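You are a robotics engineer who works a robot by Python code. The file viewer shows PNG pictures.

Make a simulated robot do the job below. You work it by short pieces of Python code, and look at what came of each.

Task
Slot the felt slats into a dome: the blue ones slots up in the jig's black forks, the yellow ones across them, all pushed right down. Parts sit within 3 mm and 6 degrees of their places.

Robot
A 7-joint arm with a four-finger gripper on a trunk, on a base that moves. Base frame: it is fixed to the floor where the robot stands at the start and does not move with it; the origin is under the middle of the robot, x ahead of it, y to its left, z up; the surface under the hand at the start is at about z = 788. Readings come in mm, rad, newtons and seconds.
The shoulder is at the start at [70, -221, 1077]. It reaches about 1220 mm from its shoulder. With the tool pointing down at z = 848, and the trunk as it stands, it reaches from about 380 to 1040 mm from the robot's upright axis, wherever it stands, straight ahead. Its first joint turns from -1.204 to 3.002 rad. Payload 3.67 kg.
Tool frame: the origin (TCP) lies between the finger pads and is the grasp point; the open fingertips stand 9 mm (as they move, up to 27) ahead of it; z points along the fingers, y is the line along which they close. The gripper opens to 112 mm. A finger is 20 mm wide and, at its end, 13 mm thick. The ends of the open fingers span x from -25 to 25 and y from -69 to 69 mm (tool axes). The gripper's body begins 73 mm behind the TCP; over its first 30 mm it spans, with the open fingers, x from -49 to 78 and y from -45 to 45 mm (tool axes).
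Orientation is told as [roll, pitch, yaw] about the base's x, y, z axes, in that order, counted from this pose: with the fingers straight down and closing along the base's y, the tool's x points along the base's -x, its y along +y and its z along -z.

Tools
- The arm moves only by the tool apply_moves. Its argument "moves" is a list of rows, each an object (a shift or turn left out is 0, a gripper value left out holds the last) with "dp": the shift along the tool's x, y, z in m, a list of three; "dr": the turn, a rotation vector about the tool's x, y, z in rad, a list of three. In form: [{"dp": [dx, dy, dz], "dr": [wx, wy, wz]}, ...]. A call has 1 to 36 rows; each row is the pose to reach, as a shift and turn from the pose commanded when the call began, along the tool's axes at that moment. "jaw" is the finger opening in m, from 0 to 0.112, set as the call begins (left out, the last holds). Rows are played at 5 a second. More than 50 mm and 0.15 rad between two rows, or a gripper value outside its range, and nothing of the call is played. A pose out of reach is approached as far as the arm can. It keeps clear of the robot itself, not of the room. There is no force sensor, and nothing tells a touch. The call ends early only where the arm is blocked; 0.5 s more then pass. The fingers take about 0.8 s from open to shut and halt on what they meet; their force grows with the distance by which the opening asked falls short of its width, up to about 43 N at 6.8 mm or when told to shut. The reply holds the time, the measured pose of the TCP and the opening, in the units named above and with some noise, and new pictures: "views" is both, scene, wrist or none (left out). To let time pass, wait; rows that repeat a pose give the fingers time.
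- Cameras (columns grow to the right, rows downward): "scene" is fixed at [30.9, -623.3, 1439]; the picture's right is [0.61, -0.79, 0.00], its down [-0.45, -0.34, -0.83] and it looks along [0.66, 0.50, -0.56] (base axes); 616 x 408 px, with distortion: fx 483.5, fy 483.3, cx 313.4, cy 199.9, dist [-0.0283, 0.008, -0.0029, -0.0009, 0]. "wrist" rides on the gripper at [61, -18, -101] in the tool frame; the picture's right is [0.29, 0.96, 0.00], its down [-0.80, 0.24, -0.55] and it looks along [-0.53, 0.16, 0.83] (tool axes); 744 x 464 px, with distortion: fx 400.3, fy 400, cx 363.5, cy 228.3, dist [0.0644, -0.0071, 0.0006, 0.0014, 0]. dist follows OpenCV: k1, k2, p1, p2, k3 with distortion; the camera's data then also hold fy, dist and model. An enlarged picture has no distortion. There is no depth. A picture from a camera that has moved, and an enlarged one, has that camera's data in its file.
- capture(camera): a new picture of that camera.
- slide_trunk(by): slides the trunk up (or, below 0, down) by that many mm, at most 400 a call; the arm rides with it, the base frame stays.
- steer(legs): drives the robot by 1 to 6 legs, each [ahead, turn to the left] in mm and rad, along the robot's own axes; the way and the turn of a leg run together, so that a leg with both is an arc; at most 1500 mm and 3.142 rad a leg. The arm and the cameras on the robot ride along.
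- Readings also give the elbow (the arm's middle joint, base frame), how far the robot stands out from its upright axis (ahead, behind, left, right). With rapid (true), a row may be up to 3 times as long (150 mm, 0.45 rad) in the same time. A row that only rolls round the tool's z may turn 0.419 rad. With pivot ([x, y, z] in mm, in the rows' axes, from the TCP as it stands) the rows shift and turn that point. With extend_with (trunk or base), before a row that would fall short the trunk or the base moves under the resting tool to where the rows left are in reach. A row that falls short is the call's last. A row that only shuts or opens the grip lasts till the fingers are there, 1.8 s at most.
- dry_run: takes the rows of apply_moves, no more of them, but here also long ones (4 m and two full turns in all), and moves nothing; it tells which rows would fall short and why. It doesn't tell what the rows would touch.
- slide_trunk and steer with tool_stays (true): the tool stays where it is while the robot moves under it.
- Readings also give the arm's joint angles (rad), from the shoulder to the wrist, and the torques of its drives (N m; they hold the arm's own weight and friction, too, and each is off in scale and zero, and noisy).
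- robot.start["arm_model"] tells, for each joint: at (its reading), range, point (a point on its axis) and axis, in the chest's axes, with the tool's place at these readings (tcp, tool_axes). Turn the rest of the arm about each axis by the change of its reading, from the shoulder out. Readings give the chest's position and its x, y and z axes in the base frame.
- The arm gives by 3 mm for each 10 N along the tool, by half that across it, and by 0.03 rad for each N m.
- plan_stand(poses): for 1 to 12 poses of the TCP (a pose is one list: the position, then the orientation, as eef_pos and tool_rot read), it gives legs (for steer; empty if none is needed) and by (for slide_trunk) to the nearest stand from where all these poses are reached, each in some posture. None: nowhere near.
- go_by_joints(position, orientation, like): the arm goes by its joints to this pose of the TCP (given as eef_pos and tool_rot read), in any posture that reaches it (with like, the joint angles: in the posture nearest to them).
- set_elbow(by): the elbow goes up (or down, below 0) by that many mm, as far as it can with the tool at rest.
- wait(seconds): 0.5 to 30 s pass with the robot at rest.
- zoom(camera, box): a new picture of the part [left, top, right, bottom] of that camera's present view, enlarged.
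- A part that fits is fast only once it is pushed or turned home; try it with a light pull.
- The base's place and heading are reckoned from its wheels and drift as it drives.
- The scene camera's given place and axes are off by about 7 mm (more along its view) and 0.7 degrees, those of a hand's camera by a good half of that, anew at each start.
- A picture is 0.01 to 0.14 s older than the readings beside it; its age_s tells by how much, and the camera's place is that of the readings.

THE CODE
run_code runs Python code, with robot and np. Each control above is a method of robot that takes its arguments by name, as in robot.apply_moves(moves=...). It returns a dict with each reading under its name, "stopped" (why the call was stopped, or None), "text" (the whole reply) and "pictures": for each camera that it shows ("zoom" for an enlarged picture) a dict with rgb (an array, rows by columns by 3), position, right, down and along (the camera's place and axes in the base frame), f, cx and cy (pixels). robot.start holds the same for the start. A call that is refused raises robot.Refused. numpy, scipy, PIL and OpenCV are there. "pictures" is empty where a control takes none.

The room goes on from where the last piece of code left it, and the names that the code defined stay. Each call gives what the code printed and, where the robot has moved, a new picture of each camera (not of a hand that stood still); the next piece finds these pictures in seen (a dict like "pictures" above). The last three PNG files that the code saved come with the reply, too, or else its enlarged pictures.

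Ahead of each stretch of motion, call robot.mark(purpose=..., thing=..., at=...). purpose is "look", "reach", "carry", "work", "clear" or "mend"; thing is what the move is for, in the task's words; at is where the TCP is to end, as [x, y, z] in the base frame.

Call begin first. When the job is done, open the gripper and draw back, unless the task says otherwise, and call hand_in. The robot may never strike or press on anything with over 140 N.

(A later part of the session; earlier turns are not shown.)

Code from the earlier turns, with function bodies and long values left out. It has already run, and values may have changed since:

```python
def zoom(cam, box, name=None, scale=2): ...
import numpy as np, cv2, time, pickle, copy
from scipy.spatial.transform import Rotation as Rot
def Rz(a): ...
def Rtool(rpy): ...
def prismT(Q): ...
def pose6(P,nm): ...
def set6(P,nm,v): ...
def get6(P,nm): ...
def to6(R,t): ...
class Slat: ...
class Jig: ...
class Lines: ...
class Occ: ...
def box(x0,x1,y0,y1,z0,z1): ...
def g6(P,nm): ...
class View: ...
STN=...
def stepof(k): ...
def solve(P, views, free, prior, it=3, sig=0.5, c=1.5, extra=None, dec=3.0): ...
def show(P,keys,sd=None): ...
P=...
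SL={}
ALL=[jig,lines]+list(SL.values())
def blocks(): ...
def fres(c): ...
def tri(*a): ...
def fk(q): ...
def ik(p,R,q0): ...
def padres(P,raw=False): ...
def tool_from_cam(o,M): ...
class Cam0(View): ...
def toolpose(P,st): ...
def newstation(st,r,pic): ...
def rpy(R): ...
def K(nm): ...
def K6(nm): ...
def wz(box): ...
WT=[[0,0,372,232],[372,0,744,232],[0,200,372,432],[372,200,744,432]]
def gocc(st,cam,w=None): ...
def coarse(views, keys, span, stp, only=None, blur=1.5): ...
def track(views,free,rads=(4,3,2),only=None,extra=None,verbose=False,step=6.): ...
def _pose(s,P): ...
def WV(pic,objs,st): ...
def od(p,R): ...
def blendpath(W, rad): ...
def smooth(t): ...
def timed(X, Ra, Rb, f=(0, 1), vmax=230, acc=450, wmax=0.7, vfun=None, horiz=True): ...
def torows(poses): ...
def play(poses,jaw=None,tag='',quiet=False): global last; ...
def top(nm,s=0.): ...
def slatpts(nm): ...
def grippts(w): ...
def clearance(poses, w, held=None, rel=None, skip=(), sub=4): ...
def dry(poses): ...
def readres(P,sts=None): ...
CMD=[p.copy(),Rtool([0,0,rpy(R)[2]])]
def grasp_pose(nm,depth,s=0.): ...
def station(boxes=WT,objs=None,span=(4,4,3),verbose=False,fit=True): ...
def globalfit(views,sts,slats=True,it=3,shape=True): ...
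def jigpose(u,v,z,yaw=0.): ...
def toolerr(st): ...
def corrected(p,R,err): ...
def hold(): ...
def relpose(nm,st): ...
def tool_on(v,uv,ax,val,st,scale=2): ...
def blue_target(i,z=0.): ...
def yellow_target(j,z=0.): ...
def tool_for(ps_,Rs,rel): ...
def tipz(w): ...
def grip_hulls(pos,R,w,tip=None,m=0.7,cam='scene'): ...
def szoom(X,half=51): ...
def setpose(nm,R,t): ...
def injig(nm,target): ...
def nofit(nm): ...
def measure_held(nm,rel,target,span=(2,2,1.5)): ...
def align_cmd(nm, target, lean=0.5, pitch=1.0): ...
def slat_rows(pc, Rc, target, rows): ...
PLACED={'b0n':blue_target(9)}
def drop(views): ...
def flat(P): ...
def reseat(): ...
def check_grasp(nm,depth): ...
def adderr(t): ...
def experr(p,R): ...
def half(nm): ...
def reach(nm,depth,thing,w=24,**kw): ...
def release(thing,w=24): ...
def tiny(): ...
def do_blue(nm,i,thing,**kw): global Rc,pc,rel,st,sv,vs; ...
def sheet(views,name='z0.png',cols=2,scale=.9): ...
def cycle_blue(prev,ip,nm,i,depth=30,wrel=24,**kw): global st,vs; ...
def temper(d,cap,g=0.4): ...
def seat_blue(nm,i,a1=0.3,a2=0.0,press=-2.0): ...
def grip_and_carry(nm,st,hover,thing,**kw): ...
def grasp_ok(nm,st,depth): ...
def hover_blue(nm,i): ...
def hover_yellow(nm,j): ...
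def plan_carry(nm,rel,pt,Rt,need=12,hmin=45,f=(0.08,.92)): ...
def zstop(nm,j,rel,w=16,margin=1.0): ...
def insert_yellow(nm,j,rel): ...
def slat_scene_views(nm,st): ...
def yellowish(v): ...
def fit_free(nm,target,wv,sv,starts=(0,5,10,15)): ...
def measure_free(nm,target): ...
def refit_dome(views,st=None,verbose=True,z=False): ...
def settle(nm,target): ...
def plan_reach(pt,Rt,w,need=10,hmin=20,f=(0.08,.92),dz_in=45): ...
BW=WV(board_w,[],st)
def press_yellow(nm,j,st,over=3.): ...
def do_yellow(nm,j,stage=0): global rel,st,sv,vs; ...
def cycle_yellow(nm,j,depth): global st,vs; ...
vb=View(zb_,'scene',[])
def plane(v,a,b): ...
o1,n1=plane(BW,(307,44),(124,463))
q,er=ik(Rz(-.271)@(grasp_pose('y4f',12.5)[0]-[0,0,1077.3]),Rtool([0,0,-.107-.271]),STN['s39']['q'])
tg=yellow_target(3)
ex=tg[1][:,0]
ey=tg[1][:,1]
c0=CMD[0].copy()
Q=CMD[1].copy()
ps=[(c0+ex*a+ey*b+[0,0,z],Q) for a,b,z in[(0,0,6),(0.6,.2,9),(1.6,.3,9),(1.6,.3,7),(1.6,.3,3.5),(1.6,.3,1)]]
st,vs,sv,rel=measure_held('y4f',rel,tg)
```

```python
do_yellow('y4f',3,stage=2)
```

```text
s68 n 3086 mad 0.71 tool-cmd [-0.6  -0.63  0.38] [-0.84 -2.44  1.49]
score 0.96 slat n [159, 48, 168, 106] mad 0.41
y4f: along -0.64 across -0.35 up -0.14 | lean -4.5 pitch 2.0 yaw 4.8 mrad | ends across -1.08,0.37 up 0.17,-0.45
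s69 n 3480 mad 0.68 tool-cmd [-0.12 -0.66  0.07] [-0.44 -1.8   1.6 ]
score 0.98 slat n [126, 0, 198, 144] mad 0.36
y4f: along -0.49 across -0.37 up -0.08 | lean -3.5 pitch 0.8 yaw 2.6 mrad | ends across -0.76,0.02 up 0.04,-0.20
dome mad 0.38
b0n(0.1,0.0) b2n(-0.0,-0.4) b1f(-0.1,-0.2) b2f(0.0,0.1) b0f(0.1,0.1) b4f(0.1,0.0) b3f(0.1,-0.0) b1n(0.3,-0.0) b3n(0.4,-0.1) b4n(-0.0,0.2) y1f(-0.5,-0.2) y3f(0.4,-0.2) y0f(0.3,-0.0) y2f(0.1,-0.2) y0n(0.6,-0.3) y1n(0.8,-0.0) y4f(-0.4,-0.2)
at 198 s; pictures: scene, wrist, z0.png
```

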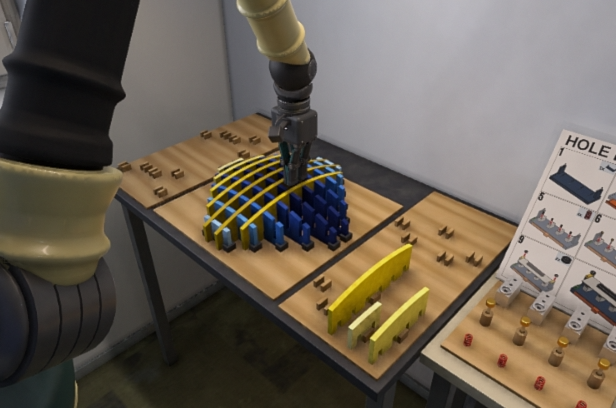

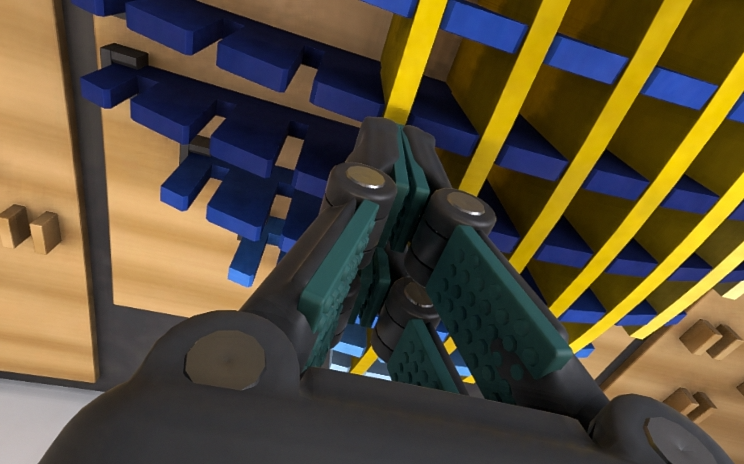

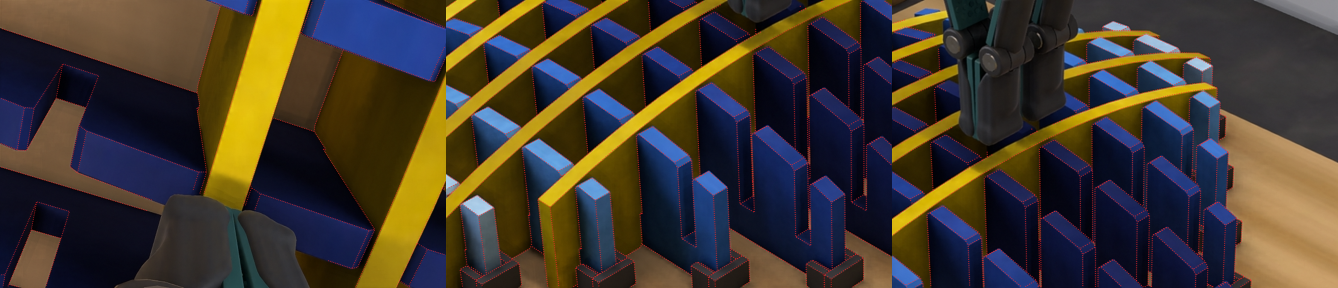

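```python
def insert_yellow(nm,j,rel_):
    global st,vs,sv,rel
    tg=yellow_target(j); pc,Rc=align_cmd(nm,tg,lean=0.7); d=tg[1].T@(pose6(P,nm)[1]-tg[0])
    a=0.1+temper(d[0],.4); b=temper(d[1],.6); z1=zstop(nm,j,rel); zm=max(23.,z1+3); z0=d[2]
    zs=[z0-2,z0-8]; rest=zs[-1]-(zm+4); n=max(1,int(np.ceil(rest/15))); zs+=list(zs[-1]-rest*np.arange(1,n+1)/n)+[zm]
    robot.mark(purpose='carry',thing='yellow slat into the blue slots',at=(pc+[0,0,z1]).round(1).tolist())
    play(slat_rows(pc,Rc,tg,[(a,b,z,0) for z in zs]),tag='lower '+nm,quiet=True)
    st,vs,sv,rel=measure_held(nm,rel,tg); d=tg[1].T@(pose6(P,nm)[1]-tg[0]); assert abs(d[0])<3 and abs(d[2]-zm)<3
    sh=-d[0]*0.8 if abs(d[0])>0.5 else 0.; c=CMD[0]+tg[1][:,0]*sh; dz=d[2]-z1; Q=CMD[1].copy()
    play([(c-[0,0,k*dz],Q) for k in((.1,.5,1) if sh else (.5,1))],tag='insert '+nm)
cycle_yellow('y2n',2,11)
```

```text
lift 14 rows 11 clear [16, 27, 39, 51, 63, 77, 51, 38, 14, 6, 6]
[reach y2n] t=201.0 rows=11 cmd=[ 594.4  -324.89  877.86] read-cmd=[-1.03  0.42  2.84] rot(mrad)=[-3.46  2.77 -0.94] w=23.9 stopped=None tq=[24.02, -14.45, 1.71, -9.83, 0.22, -0.36, 0.11] chest z=1077.9
s70 n 884 mad 0.4 st [ 0.76 -0.8   0.51] [1.08 1.42 0.91] tool-cmd [-0.4  -1.37  2.27] [-3.83  1.91 -1.22]
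tool - grasp [ 0.58 -0.21  1.84] [-5.28  2.11  0.42]
[close] t=201.6 rows=1 cmd=[ 594.4  -324.89  877.86] read-cmd=[-0.63  0.02  2.54] rot(mrad)=[-3.46  2.77 -0.94] w=9.2 stopped=None tq=[26.6, -14.81, 0.95, -7.56, 0.05, -0.12, 0.12] chest z=1077.9
lift 45 rows 11 clear [31, 34, 35, 53, 82, 58, 46, 32, 22, 12, 5]
[carry y2n] t=204.2 rows=11 cmd=[699.85 -97.07 960.03] read-cmd=[-1.69 -0.75  1.17] rot(mrad)=[ 2.29 -2.07 -3.12] w=9.2 stopped=None tq=[33.17, -0.79, 0.14, -13.97, 0.07, -0.41, -0.02] chest z=1076.2
s71 n 3345 mad 0.3 st [0.86 0.09 0.54] [ 0.52 -2.98 -3.26] tool-cmd [ 0.11 -0.36  1.04] [ 3.18 -3.77 -3.95]
slat n [191, 31, 313, 226] mad 0.35 sd [0.04 0.02 0.03 0.31 0.45 0.32]
in hand [ 0.59  0.55 93.  ] [-11.    -0.38  -2.44]
y2n: along -0.26 across 0.86 up 80.52 | lean 12.1 pitch 1.0 yaw 0.7 mrad | ends across 0.78,0.93 up 80.64,80.41
s72 n 2960 mad 0.45 st [0.38 0.7  0.25] [ 0.73  0.54 -0.88] tool-cmd [ 0.06 -0.69  0.18] [-0.44 -1.19 -3.27]
slat n [166, 36, 154, 110] mad 0.33 sd [0.06 0.03 0.04 0.38 0.6  0.45]
in hand [ 0.83  0.55 93.07] [-10.49   0.43  -3.48]
y2n: along -0.47 across -0.36 up 22.08 | lean -0.8 pitch 3.0 yaw 1.7 mrad | ends across -0.55,-0.17 up 22.42,21.73
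[insert y2n] t=206.5 rows=2 cmd=[700.04 -96.83 893.82] read-cmd=[-0.49  0.32  0.38] rot(mrad)=[-2.24 -1.59 -1.41] w=9.2 stopped=None tq=[36.71, -0.97, -0.2, -11.44, 0.22, -0.32, 0.16] chest z=1076.1
s73 n 2843 mad 0.46 st [-0.39 -0.63  0.54] [ 0.93 -0.44 -1.34] tool-cmd [ 0.1  -0.27  0.54] [-0.93 -0.37 -3.26]
slat n [166, 32, 154, 107] mad 0.33 sd [0.06 0.03 0.04 0.4  0.63 0.49]
in hand [ 0.75  0.53 93.13] [-10.21   0.26  -3.05]
y2n: along -0.46 across -0.01 up 13.69 | lean -1.6 pitch 3.6 yaw 1.2 mrad | ends across -0.15,0.14 up 14.10,13.27
s74 n 2822 mad 0.47 tool-cmd [ 0.17 -0.46  0.77] [-0.7  -1.2  -3.31]
score 0.93 slat n [155, 40, 166, 105] mad 0.34
y2n: along -0.35 across -0.12 up -0.08 | lean -1.2 pitch 1.0 yaw 1.4 mrad | ends across -0.28,0.04 up 0.03,-0.19
s75 n 3214 mad 0.55 tool-cmd [ 0.39 -0.76  1.16] [-0.34 -2.04 -3.65]
score 0.94 slat n [131, 0, 196, 137] mad 0.33
y2n: along -0.34 across -0.25 up -0.00 | lean -1.2 pitch 0.3 yaw 0.2 mrad | ends across -0.27,-0.22 up 0.03,-0.03
dome mad 0.39
b0n(0.1,0.0) b2n(-0.1,-0.3) b1f(0.1,-0.2) b2f(0.1,-0.0) b0f(-0.3,0.0) b4f(-0.1,0.0) b3f(0.1,-0.1) b1n(0.1,0.3) b3n(0.3,-0.2) b4n(0.0,0.0) y1f(0.4,0.2) y3f(0.2,-0.1) y0f(0.2,0.1) y2f(0.0,-0.1) y0n(0.5,-0.2) y1n(0.0,0.0) y4f(-0.4,-0.2) y2n(-0.3,-0.2)
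at 209 s; pictures: scene, wrist, z0.png
```

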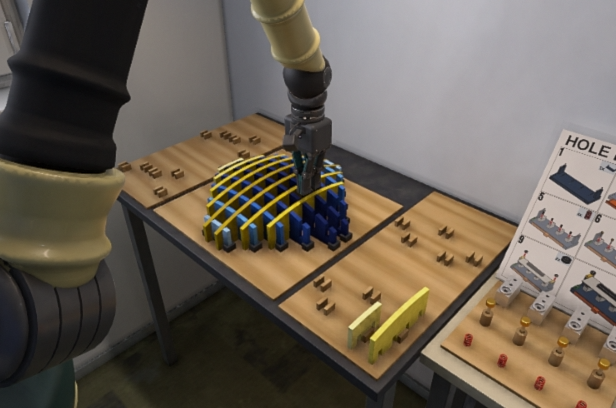

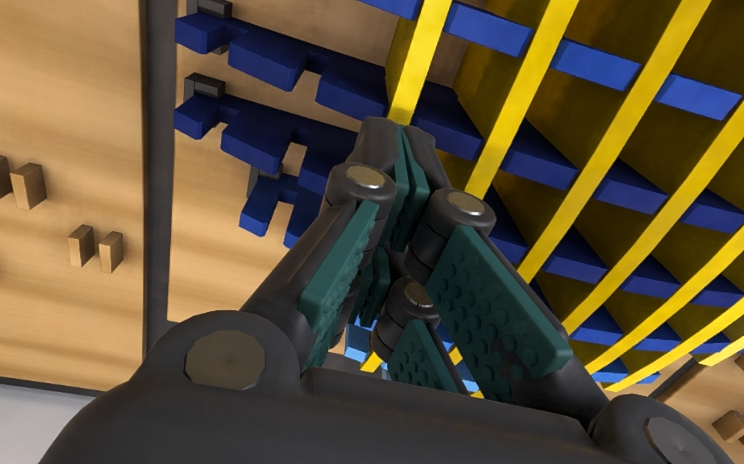

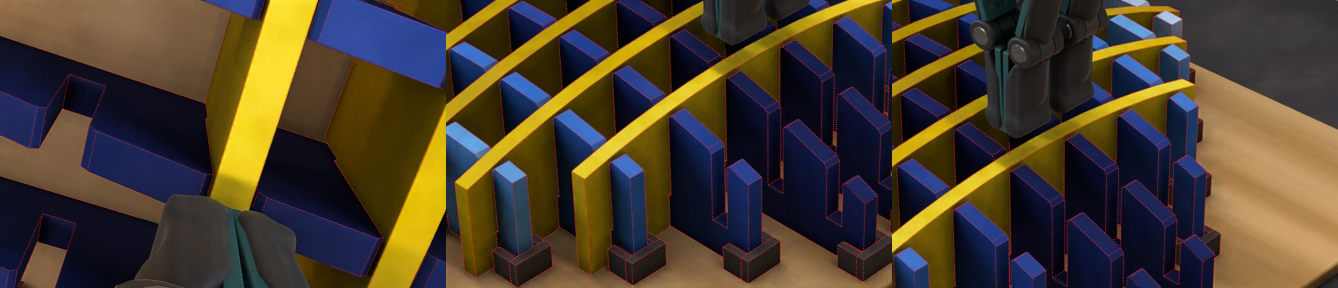

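```python
cycle_yellow('y4n',1,10.5)
```

```text
lift 14 rows 12 clear [13, 25, 36, 52, 68, 81, 67, 52, 38, 15, 6, 6]
[reach y4n] t=211.8 rows=12 cmd=[ 546.98 -406.47  867.23] read-cmd=[-2.14 -0.45 -0.43] rot(mrad)=[-1.73  1.7  -3.86] w=24.1 stopped=None tq=[20.42, -20.09, 0.73, -6.9, 0.15, -0.22, 0.13] chest z=1077.3
s76 n 464 mad 0.42 st [-0.37 -1.66  0.52] [ 0.82  1.78 -0.94] tool-cmd [-0.61 -1.8  -0.71] [-0.09  2.39 -1.55]
tool - grasp [ 0.05 -0.55 -2.11] [ 1.56  1.86 -0.06]
[close] t=212.4 rows=1 cmd=[ 546.98 -406.47  867.23] read-cmd=[-2.63 -0.85  0.77] rot(mrad)=[ 0.26  1.49 -1.86] w=9.4 stopped=None tq=[18.71, -19.06, 1.95, -8.7, -0.01, -0.16, 0.11] chest z=1077.3
lift 45 rows 12 clear [20, 27, 28, 29, 35, 58, 73, 48, 36, 24, 12, 4]
[carry y4n] t=215.1 rows=12 cmd=[ 695.38 -134.98  936.46] read-cmd=[-2.26  0.72  0.94] rot(mrad)=[-3.09 -1.57 -1.38] w=9.4 stopped=None tq=[34.54, -0.46, -0.54, -11.95, 0.24, -0.22, 0.03] chest z=1077.0
s77 n 3058 mad 0.36 st [1.21 1.37 0.02] [ 1.04 -0.04 -0.04] tool-cmd [-1.27  0.5   0.46] [-2.78 -0.34 -3.2 ]
slat n [181, 38, 246] mad 0.39 sd [0.05 0.03 0.05 0.39 0.82 0.42]
in hand [ 0.22  0.3  79.61] [-9.52 -0.89 -2.75]
y4n: along -1.97 across 0.69 up 69.77 | lean 3.7 pitch 3.4 yaw 3.0 mrad | ends across 0.46,0.91 up 70.02,69.51
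s78 n 2457 mad 0.73 st [-0.16  0.59  0.07] [ 2.58 -0.28 -1.06] tool-cmd [-0.96 -0.47  0.03] [-0.07  1.08 -0.79]
slat n [174, 39, 146] mad 0.6 sd [0.07 0.03 0.07 0.42 1.11 0.5 ]
in hand [ 0.01  0.26 79.56] [-8.79  1.24 -2.77]
y4n: along 0.19 across -0.50 up 22.63 | lean 2.9 pitch 3.8 yaw 2.4 mrad | ends across -0.69,-0.31 up 22.92,22.34
[insert y4n] t=217.4 rows=2 cmd=[ 696.75 -135.34  885.48] read-cmd=[-1.22 -0.9   0.72] rot(mrad)=[-0.16  1.51  1.59] w=9.4 stopped=None tq=[34.89, -1.3, -1.14, -10.96, 0.13, -0.39, 0.04] chest z=1077.0
s79 n 2333 mad 0.97 st [ 0.6  -0.25 -0.08] [ 1.92 -1.15  0.12] tool-cmd [-0.1  -0.46 -0.13] [1.7  1.26 0.25]
slat n [170, 40, 133] mad 0.59 sd [0.07 0.03 0.07 0.45 1.14 0.52]
in hand [-0.15  0.21 79.44] [-8.57  0.92 -2.14]
y4n: along 1.17 across -0.31 up 18.36 | lean 4.4 pitch 3.9 yaw 2.8 mrad | ends across -0.53,-0.09 up 18.66,18.07
s80 n 2216 mad 0.73 tool-cmd [ 0.11 -1.01 -0.15] [ 0.83  1.86 -1.37]
score 0.94 slat n [175, 52, 128] mad 0.51
y4n: along 0.04 across -0.48 up -0.23 | lean -2.2 pitch 0.3 yaw 0.7 mrad | ends across -0.53,-0.42 up -0.21,-0.26
s81 n 2826 mad 0.72 tool-cmd [-0.57 -0.97 -0.1 ] [ 1.43  1.06 -1.55]
score 0.93 slat n [141, 0, 155] mad 0.55
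y4n: along -0.14 across -0.41 up -0.34 | lean -1.3 pitch -0.2 yaw -0.6 mrad | ends across -0.36,-0.46 up -0.35,-0.32
dome mad 0.43
b0n(0.0,0.0) b2n(0.0,0.0) b1f(0.0,-0.1) b2f(0.7,-0.2) b0f(0.1,-0.2) b4f(0.2,-0.0) b3f(0.5,-0.1) b1n(0.1,0.1) b3n(0.0,0.0) b4n(0.0,0.0) y1f(-0.4,0.0) y3f(0.5,0.2) y0f(-0.1,-0.2) y2f(-0.2,-0.5) y0n(0.0,0.0) y1n(0.0,0.0) y4f(-0.1,-0.1) y2n(-0.2,-0.2) y4n(-0.4,-0.7)
at 220 s; pictures: scene, wrist, z0.png
```

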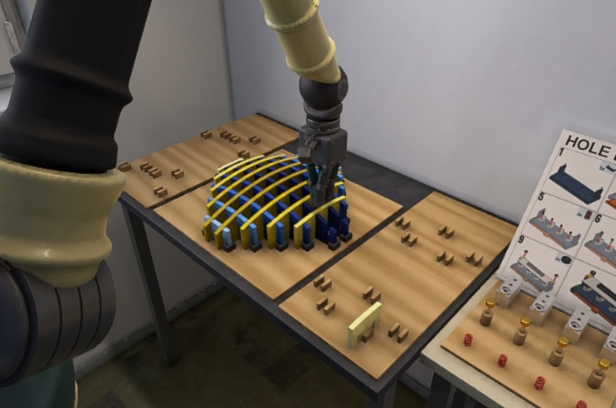

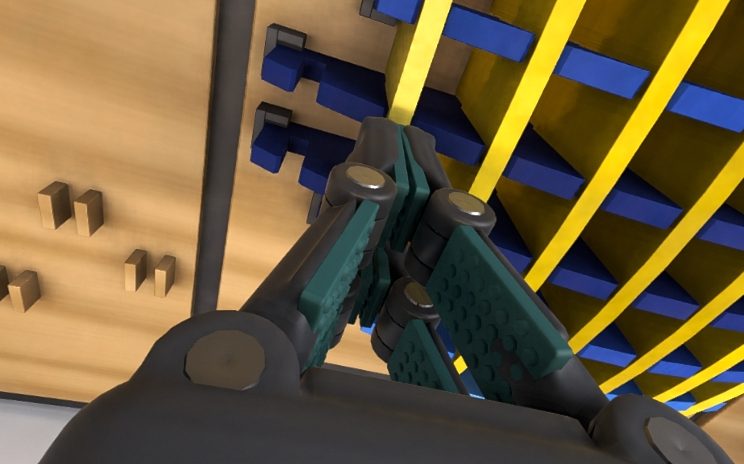

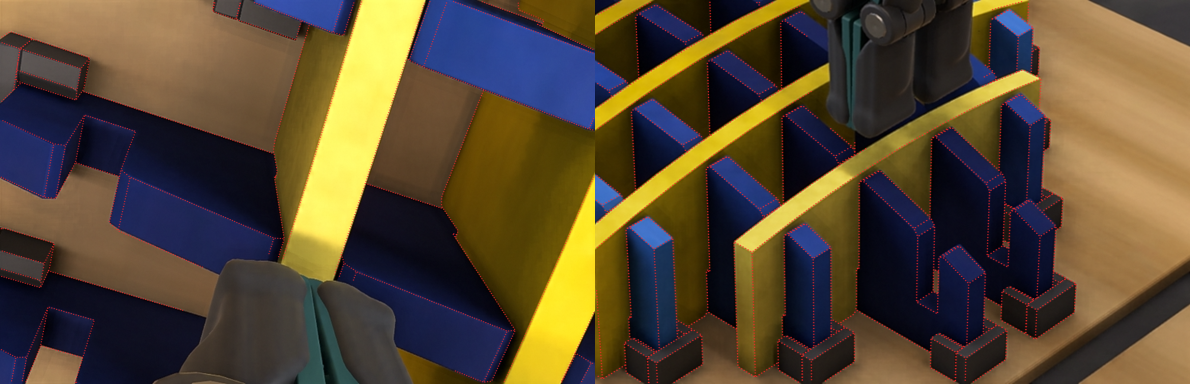

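```python
cycle_yellow('y3n',0,10)
```

```text
lift 26 rows 11 clear [12, 25, 39, 55, 70, 74, 56, 41, 16, 5, 5]
[reach y3n] t=222.4 rows=11 cmd=[ 513.77 -359.26  855.09] read-cmd=[-2.27  0.2   0.81] rot(mrad)=[ 0.51  2.08 -1.54] w=23.7 stopped=None tq=[19.82, -15.37, -0.23, -6.77, 0.13, -0.32, 0.0] chest z=1077.0
s82 n 239 mad 0.3 st [-0.49 -1.98  0.57] [-0.94  0.67  0.29] tool-cmd [-1.07 -1.14 -0.18] [-0.13  2.79 -1.3 ]
tool - grasp [-0.46  0.25 -0.32] [0.29 1.64 0.11]
[close] t=222.9 rows=1 cmd=[ 513.77 -359.26  855.09] read-cmd=[-2.06 -0.09  0.71] rot(mrad)=[ 0.51  2.08 -1.54] w=9.3 stopped=None tq=[19.89, -15.61, 0.38, -6.19, 0.04, -0.34, 0.02] chest z=1077.0
lift 45 rows 10 clear [192, 199, 177, 136, 95, 60, 35, 26, 12, 4]
[carry y3n] t=225.3 rows=10 cmd=[ 691.78 -173.37  911.4 ] read-cmd=[-2.66 -2.52  0.6 ] rot(mrad)=[-0.27 -1.38 -2.1 ] w=9.3 stopped=None tq=[34.06, -3.54, -0.66, -10.72, 0.04, -0.35, 0.07] chest z=1077.0
s83 n 2563 mad 0.41 st [0.22 0.13 0.38] [ 1.2   0.78 -0.19] tool-cmd [-1.22 -1.51  1.01] [ 0.03  1.01 -2.87]
slat n [136, 45, 127] mad 0.47 sd [0.04 0.04 0.08 0.63 0.72 0.82]
in hand [-0.25 -0.47 66.78] [ 4.3  -2.38 -1.33]
y3n: along -0.60 across -2.00 up 58.07 | lean -3.2 pitch 1.0 yaw 1.6 mrad | ends across -2.06,-1.94 up 58.11,58.03
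s84 n 1999 mad 0.8 st [-0.21 -1.06 -0.03] [ 2.51  1.57 -1.47] tool-cmd [-0.09 -0.68 -0.03] [-1.96  2.83 -0.68]
slat n [139, 42, 69] mad 0.5 sd [0.04 0.04 0.12 0.72 0.9  0.87]
in hand [-0.22 -0.42 66.72] [ 3.75 -2.09 -3.01]
y3n: along 0.76 across 0.24 up 22.03 | lean -2.6 pitch 1.9 yaw 3.9 mrad | ends across 0.10,0.39 up 22.11,21.96
[insert y3n] t=227.6 rows=3 cmd=[ 691.71 -172.11  873.53] read-cmd=[-1.01 -1.37  0.97] rot(mrad)=[-2.42 -0.11 -0.5 ] w=9.3 stopped=None tq=[35.37, -3.63, -0.73, -9.49, 0.15, -0.24, 0.02] chest z=1077.0
s85 n 1943 mad 0.86 st [ 0.13 -0.41 -0.39] [ 0.58  2.52 -0.01] tool-cmd [-0.17 -1.03  0.54] [-1.36  2.15 -0.67]
slat n [136, 45, 68] mad 0.43 sd [0.04 0.04 0.12 0.7  0.88 0.87]
in hand [-0.23 -0.42 66.72] [ 3.74 -2.24 -3.17]
y3n: along 0.17 across -0.06 up 19.81 | lean -1.9 pitch 1.1 yaw 4.0 mrad | ends across -0.22,0.09 up 19.85,19.77
s86 n 2037 mad 0.78 tool-cmd [-0.67 -0.57  0.42] [-2.45  2.37 -0.97]
score 0.86 slat n [131, 34, 75] mad 0.49
y3n: along -0.34 across -0.10 up 0.38 | lean -2.8 pitch 2.2 yaw -6.2 mrad | ends across 0.13,-0.34 up 0.47,0.30
s87 n 2057 mad 0.83 tool-cmd [-0.56 -0.81  0.72] [-1.89  1.82 -1.1 ]
score 0.9 slat n [112, 0, 101] mad 0.53
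y3n: along -0.37 across -0.12 up 0.22 | lean -1.7 pitch 2.6 yaw -7.2 mrad | ends across 0.16,-0.39 up 0.31,0.12
dome mad 0.46
b0n(0.0,0.0) b2n(0.0,0.0) b1f(0.0,0.0) b2f(0.4,-0.0) b0f(-0.6,0.3) b4f(-0.1,-0.2) b3f(0.5,-0.3) b1n(-0.0,0.2) b3n(0.0,0.0) b4n(0.0,0.0) y1f(-0.1,-0.3) y3f(0.0,-0.0) y0f(0.0,0.0) y2f(0.0,0.0) y0n(0.0,0.0) y1n(0.0,0.0) y4f(0.2,0.3) y2n(-0.2,-0.0) y4n(-0.4,-0.2) y3n(-0.2,0.0)
at 230 s; pictures: scene, wrist, z0.png
```

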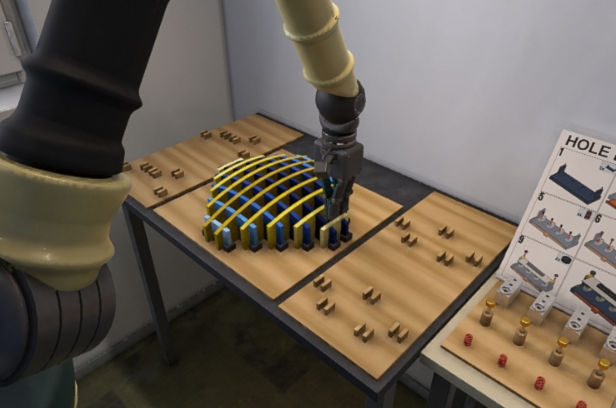

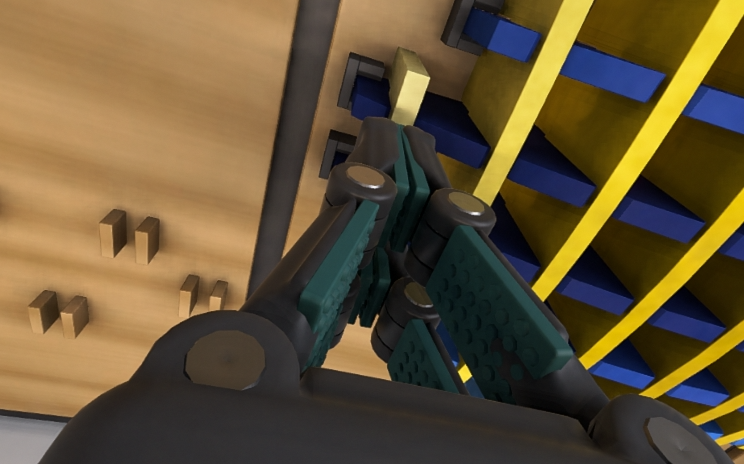

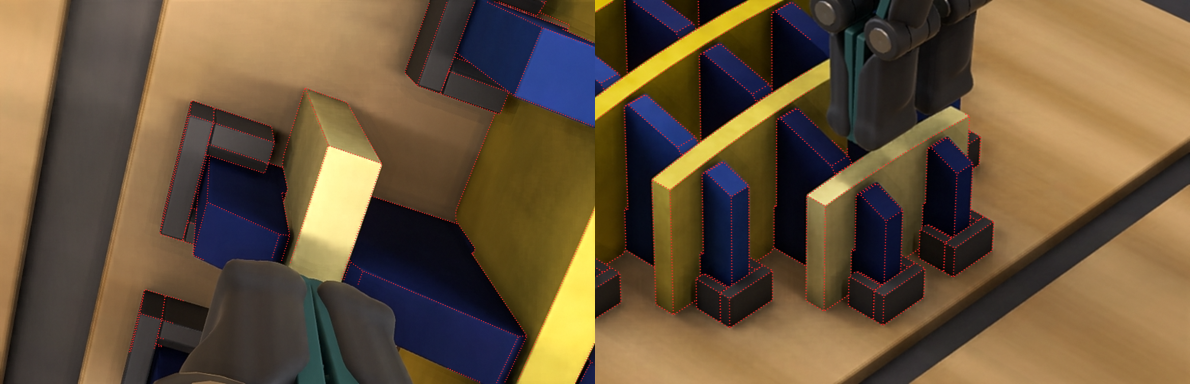

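```python
goal=np.array([610,-177,1030.])
robot.mark(purpose='clear',thing='the finished dome',at=goal.tolist())
play([(CMD[0]+[0,0,z],CMD[1].copy()) for z in(12,35,50)],tag='rise',quiet=True)
X=blendpath([CMD[0],CMD[0]+[0,0,40],goal],[(30,40)]); ps=timed(X,CMD[1],CMD[1])
print([int(d) for d,_ in clearance(ps,112)],dry(ps))
play(ps,jaw=112,tag='back')
st,vs=station(WT)
Rj,tj=pose6(P,'jig')
sv=[View(szoom(tj+Rj@np.array(q)),'scene',ALL+[gocc(st,'scene')]) for q in[(-130,70,45),(-120,-70,35),(0,110,65),(0,0,70),(0,-130,35),(120,40,60),(110,-90,45)]]
refit_dome(vs+sv,st,z=True)
worst=[]
for nm,tg in PLACED.items():
    R,t=pose6(P,nm); d=tg[1].T@(t-tg[0]); w=Rot.from_matrix(tg[1].T@R).as_rotvec()
    n=sum(len(o[1]) for v in vs+sv for o in v.obs if o[0].nm==nm); r=np.concatenate([v.resid(P,o) for v in vs+sv for o in v.obs if o[0].nm==nm])
    print(nm,SL[nm].n,'off',d,'deg',np.degrees(np.linalg.norm(w)).round(2),'edge points',n,'mad px',round(np.median(np.abs(r))*1.48,2))
f=zoom('scene',[185,135,375,262]); View(f,'scene',ALL).draw(P,'z0.png')
```

```text
[63, 78, 104, 130, 147, 158] every row is in reach
[back] t=232.7 rows=6 cmd=[ 610. -177. 1030.] read-cmd=[-2.18  0.23  0.9 ] rot(mrad)=[-2.26 -8.18  1.5 ] w=111.7 stopped=None tq=[20.79, -2.78, -1.71, -13.45, 0.4, -0.31, 0.03] chest z=1077.0
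s88 n 3170 mad 0.48 st [-0.48 -0.61  1.92] [2.18 0.16 0.04] tool-cmd [-0.59 -0.74  1.33] [ 0.8  -5.7  -0.15]
dome mad 0.3
b0n(0.1,0.1,-0.0) b2n(-0.2,-0.1,-0.1) b1f(0.1,0.1,-0.2) b2f(0.4,0.1,0.0) b0f(-0.0,-0.1,0.2) b4f(0.0,-0.0,0.2) b3f(0.6,0.0,0.1) b1n(0.3,-0.0,-0.0) b3n(0.4,-0.0,-0.1) b4n(0.2,0.2,0.1) y1f(-0.0,-0.2,-0.0) y3f(-0.0,-0.1,-0.1) y0f(0.2,-0.2,-0.2) y2f(0.2,-0.1,-0.1) y0n(0.2,-0.1,-0.1) y1n(0.2,-0.1,0.1) y4f(-0.3,-0.2,-0.0) y2n(-0.3,-0.1,-0.1) y4n(-0.3,-0.1,-0.1) y3n(-0.1,0.2,0.0)
b0n 2 off [ 0.08  0.05 -0.02] deg 0.12 edge points 98 mad px 0.24
b2n 4 off [-0.18 -0.08 -0.15] deg 0.22 edge points 299 mad px 0.27
b1f 6 off [ 0.12  0.11 -0.15] deg 0.25 edge points 581 mad px 0.32
b2f 8 off [0.41 0.06 0.02] deg 0.17 edge points 841 mad px 0.38
b0f 10 off [-0.01 -0.06  0.18] deg 0.15 edge points 1071 mad px 0.42
b4f 10 off [ 0.04 -0.04  0.18] deg 0.09 edge points 1184 mad px 0.4
b3f 8 off [0.59 0.03 0.1 ] deg 0.1 edge points 1097 mad px 0.31
b1n 6 off [ 0.33 -0.   -0.  ] deg 0.17 edge points 795 mad px 0.27
b3n 4 off [ 0.41 -0.   -0.11] deg 0.16 edge points 468 mad px 0.29
b4n 2 off [0.18 0.2  0.13] deg 0.21 edge points 233 mad px 0.26
y1f 10 off [-0.04 -0.19 -0.02] deg 0.25 edge points 871 mad px 0.42
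y3f 10 off [-0.01 -0.12 -0.06] deg 0.27 edge points 942 mad px 0.4
y0f 8 off [ 0.17 -0.22 -0.2 ] deg 0.31 edge points 645 mad px 0.29
y2f 6 off [ 0.16 -0.14 -0.12] deg 0.15 edge points 454 mad px 0.17
y0n 4 off [ 0.18 -0.08 -0.1 ] deg 0.13 edge points 302 mad px 0.14
y1n 2 off [ 0.24 -0.11  0.06] deg 0.05 edge points 119 mad px 0.12
y4f 8 off [-0.32 -0.17 -0.03] deg 0.17 edge points 930 mad px 0.27
y2n 6 off [-0.33 -0.11 -0.1 ] deg 0.1 edge points 819 mad px 0.22
y4n 4 off [-0.25 -0.14 -0.11] deg 0.11 edge points 548 mad px 0.25
y3n 2 off [-0.11  0.2   0.04] deg 0.46 edge points 237 mad px 0.29
at 233 s; pictures: scene, wrist, z0.png
```

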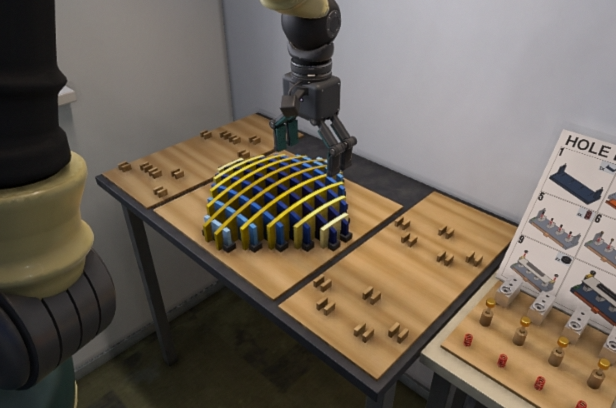

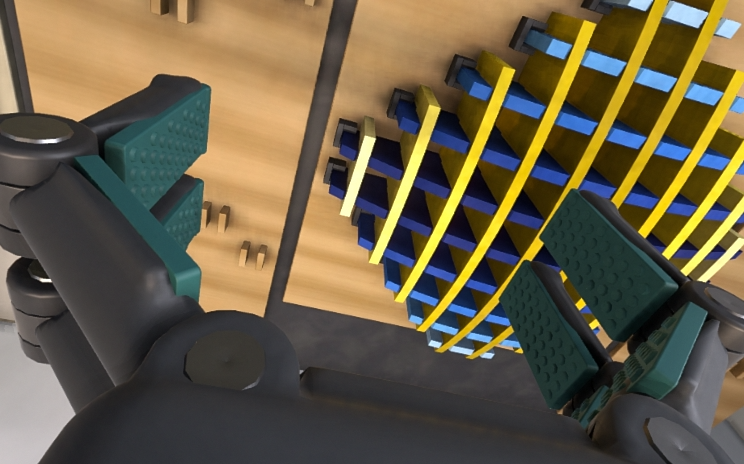

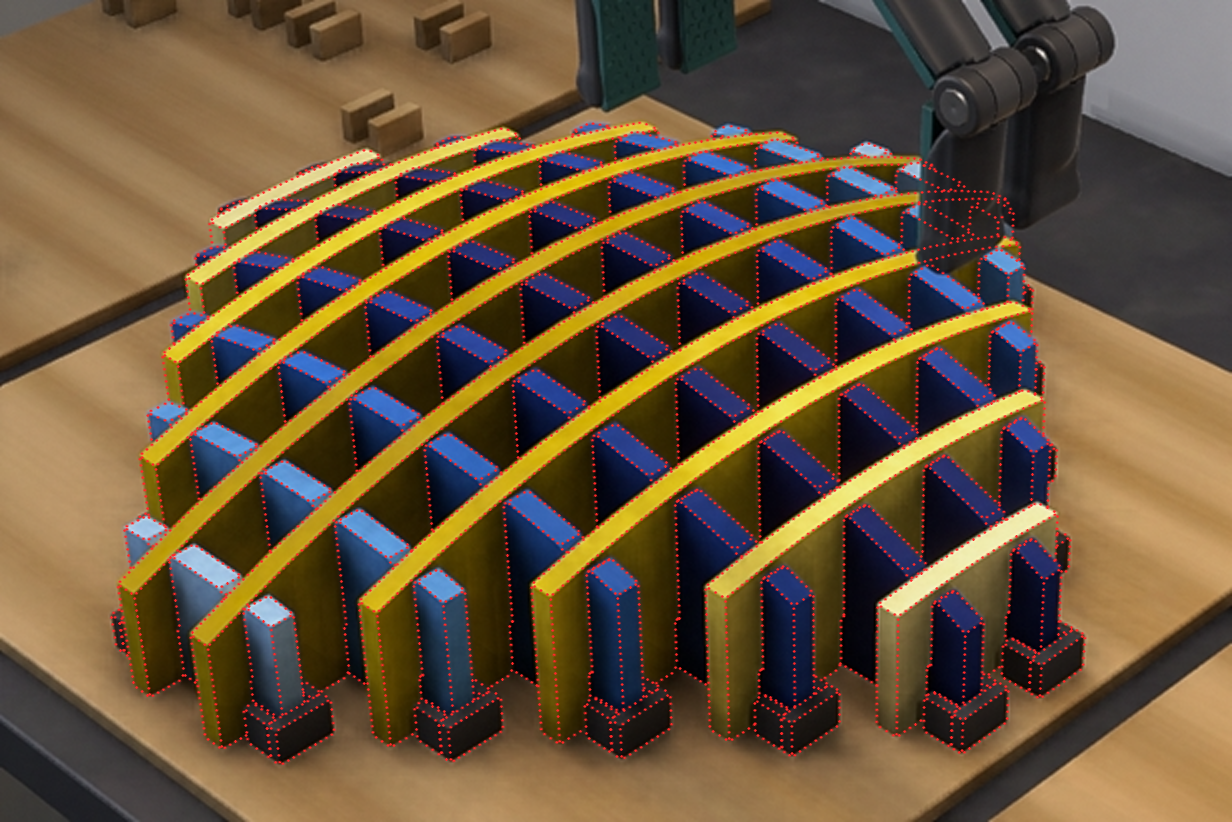

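Request:
hand_in()

```text
Handed in.
```

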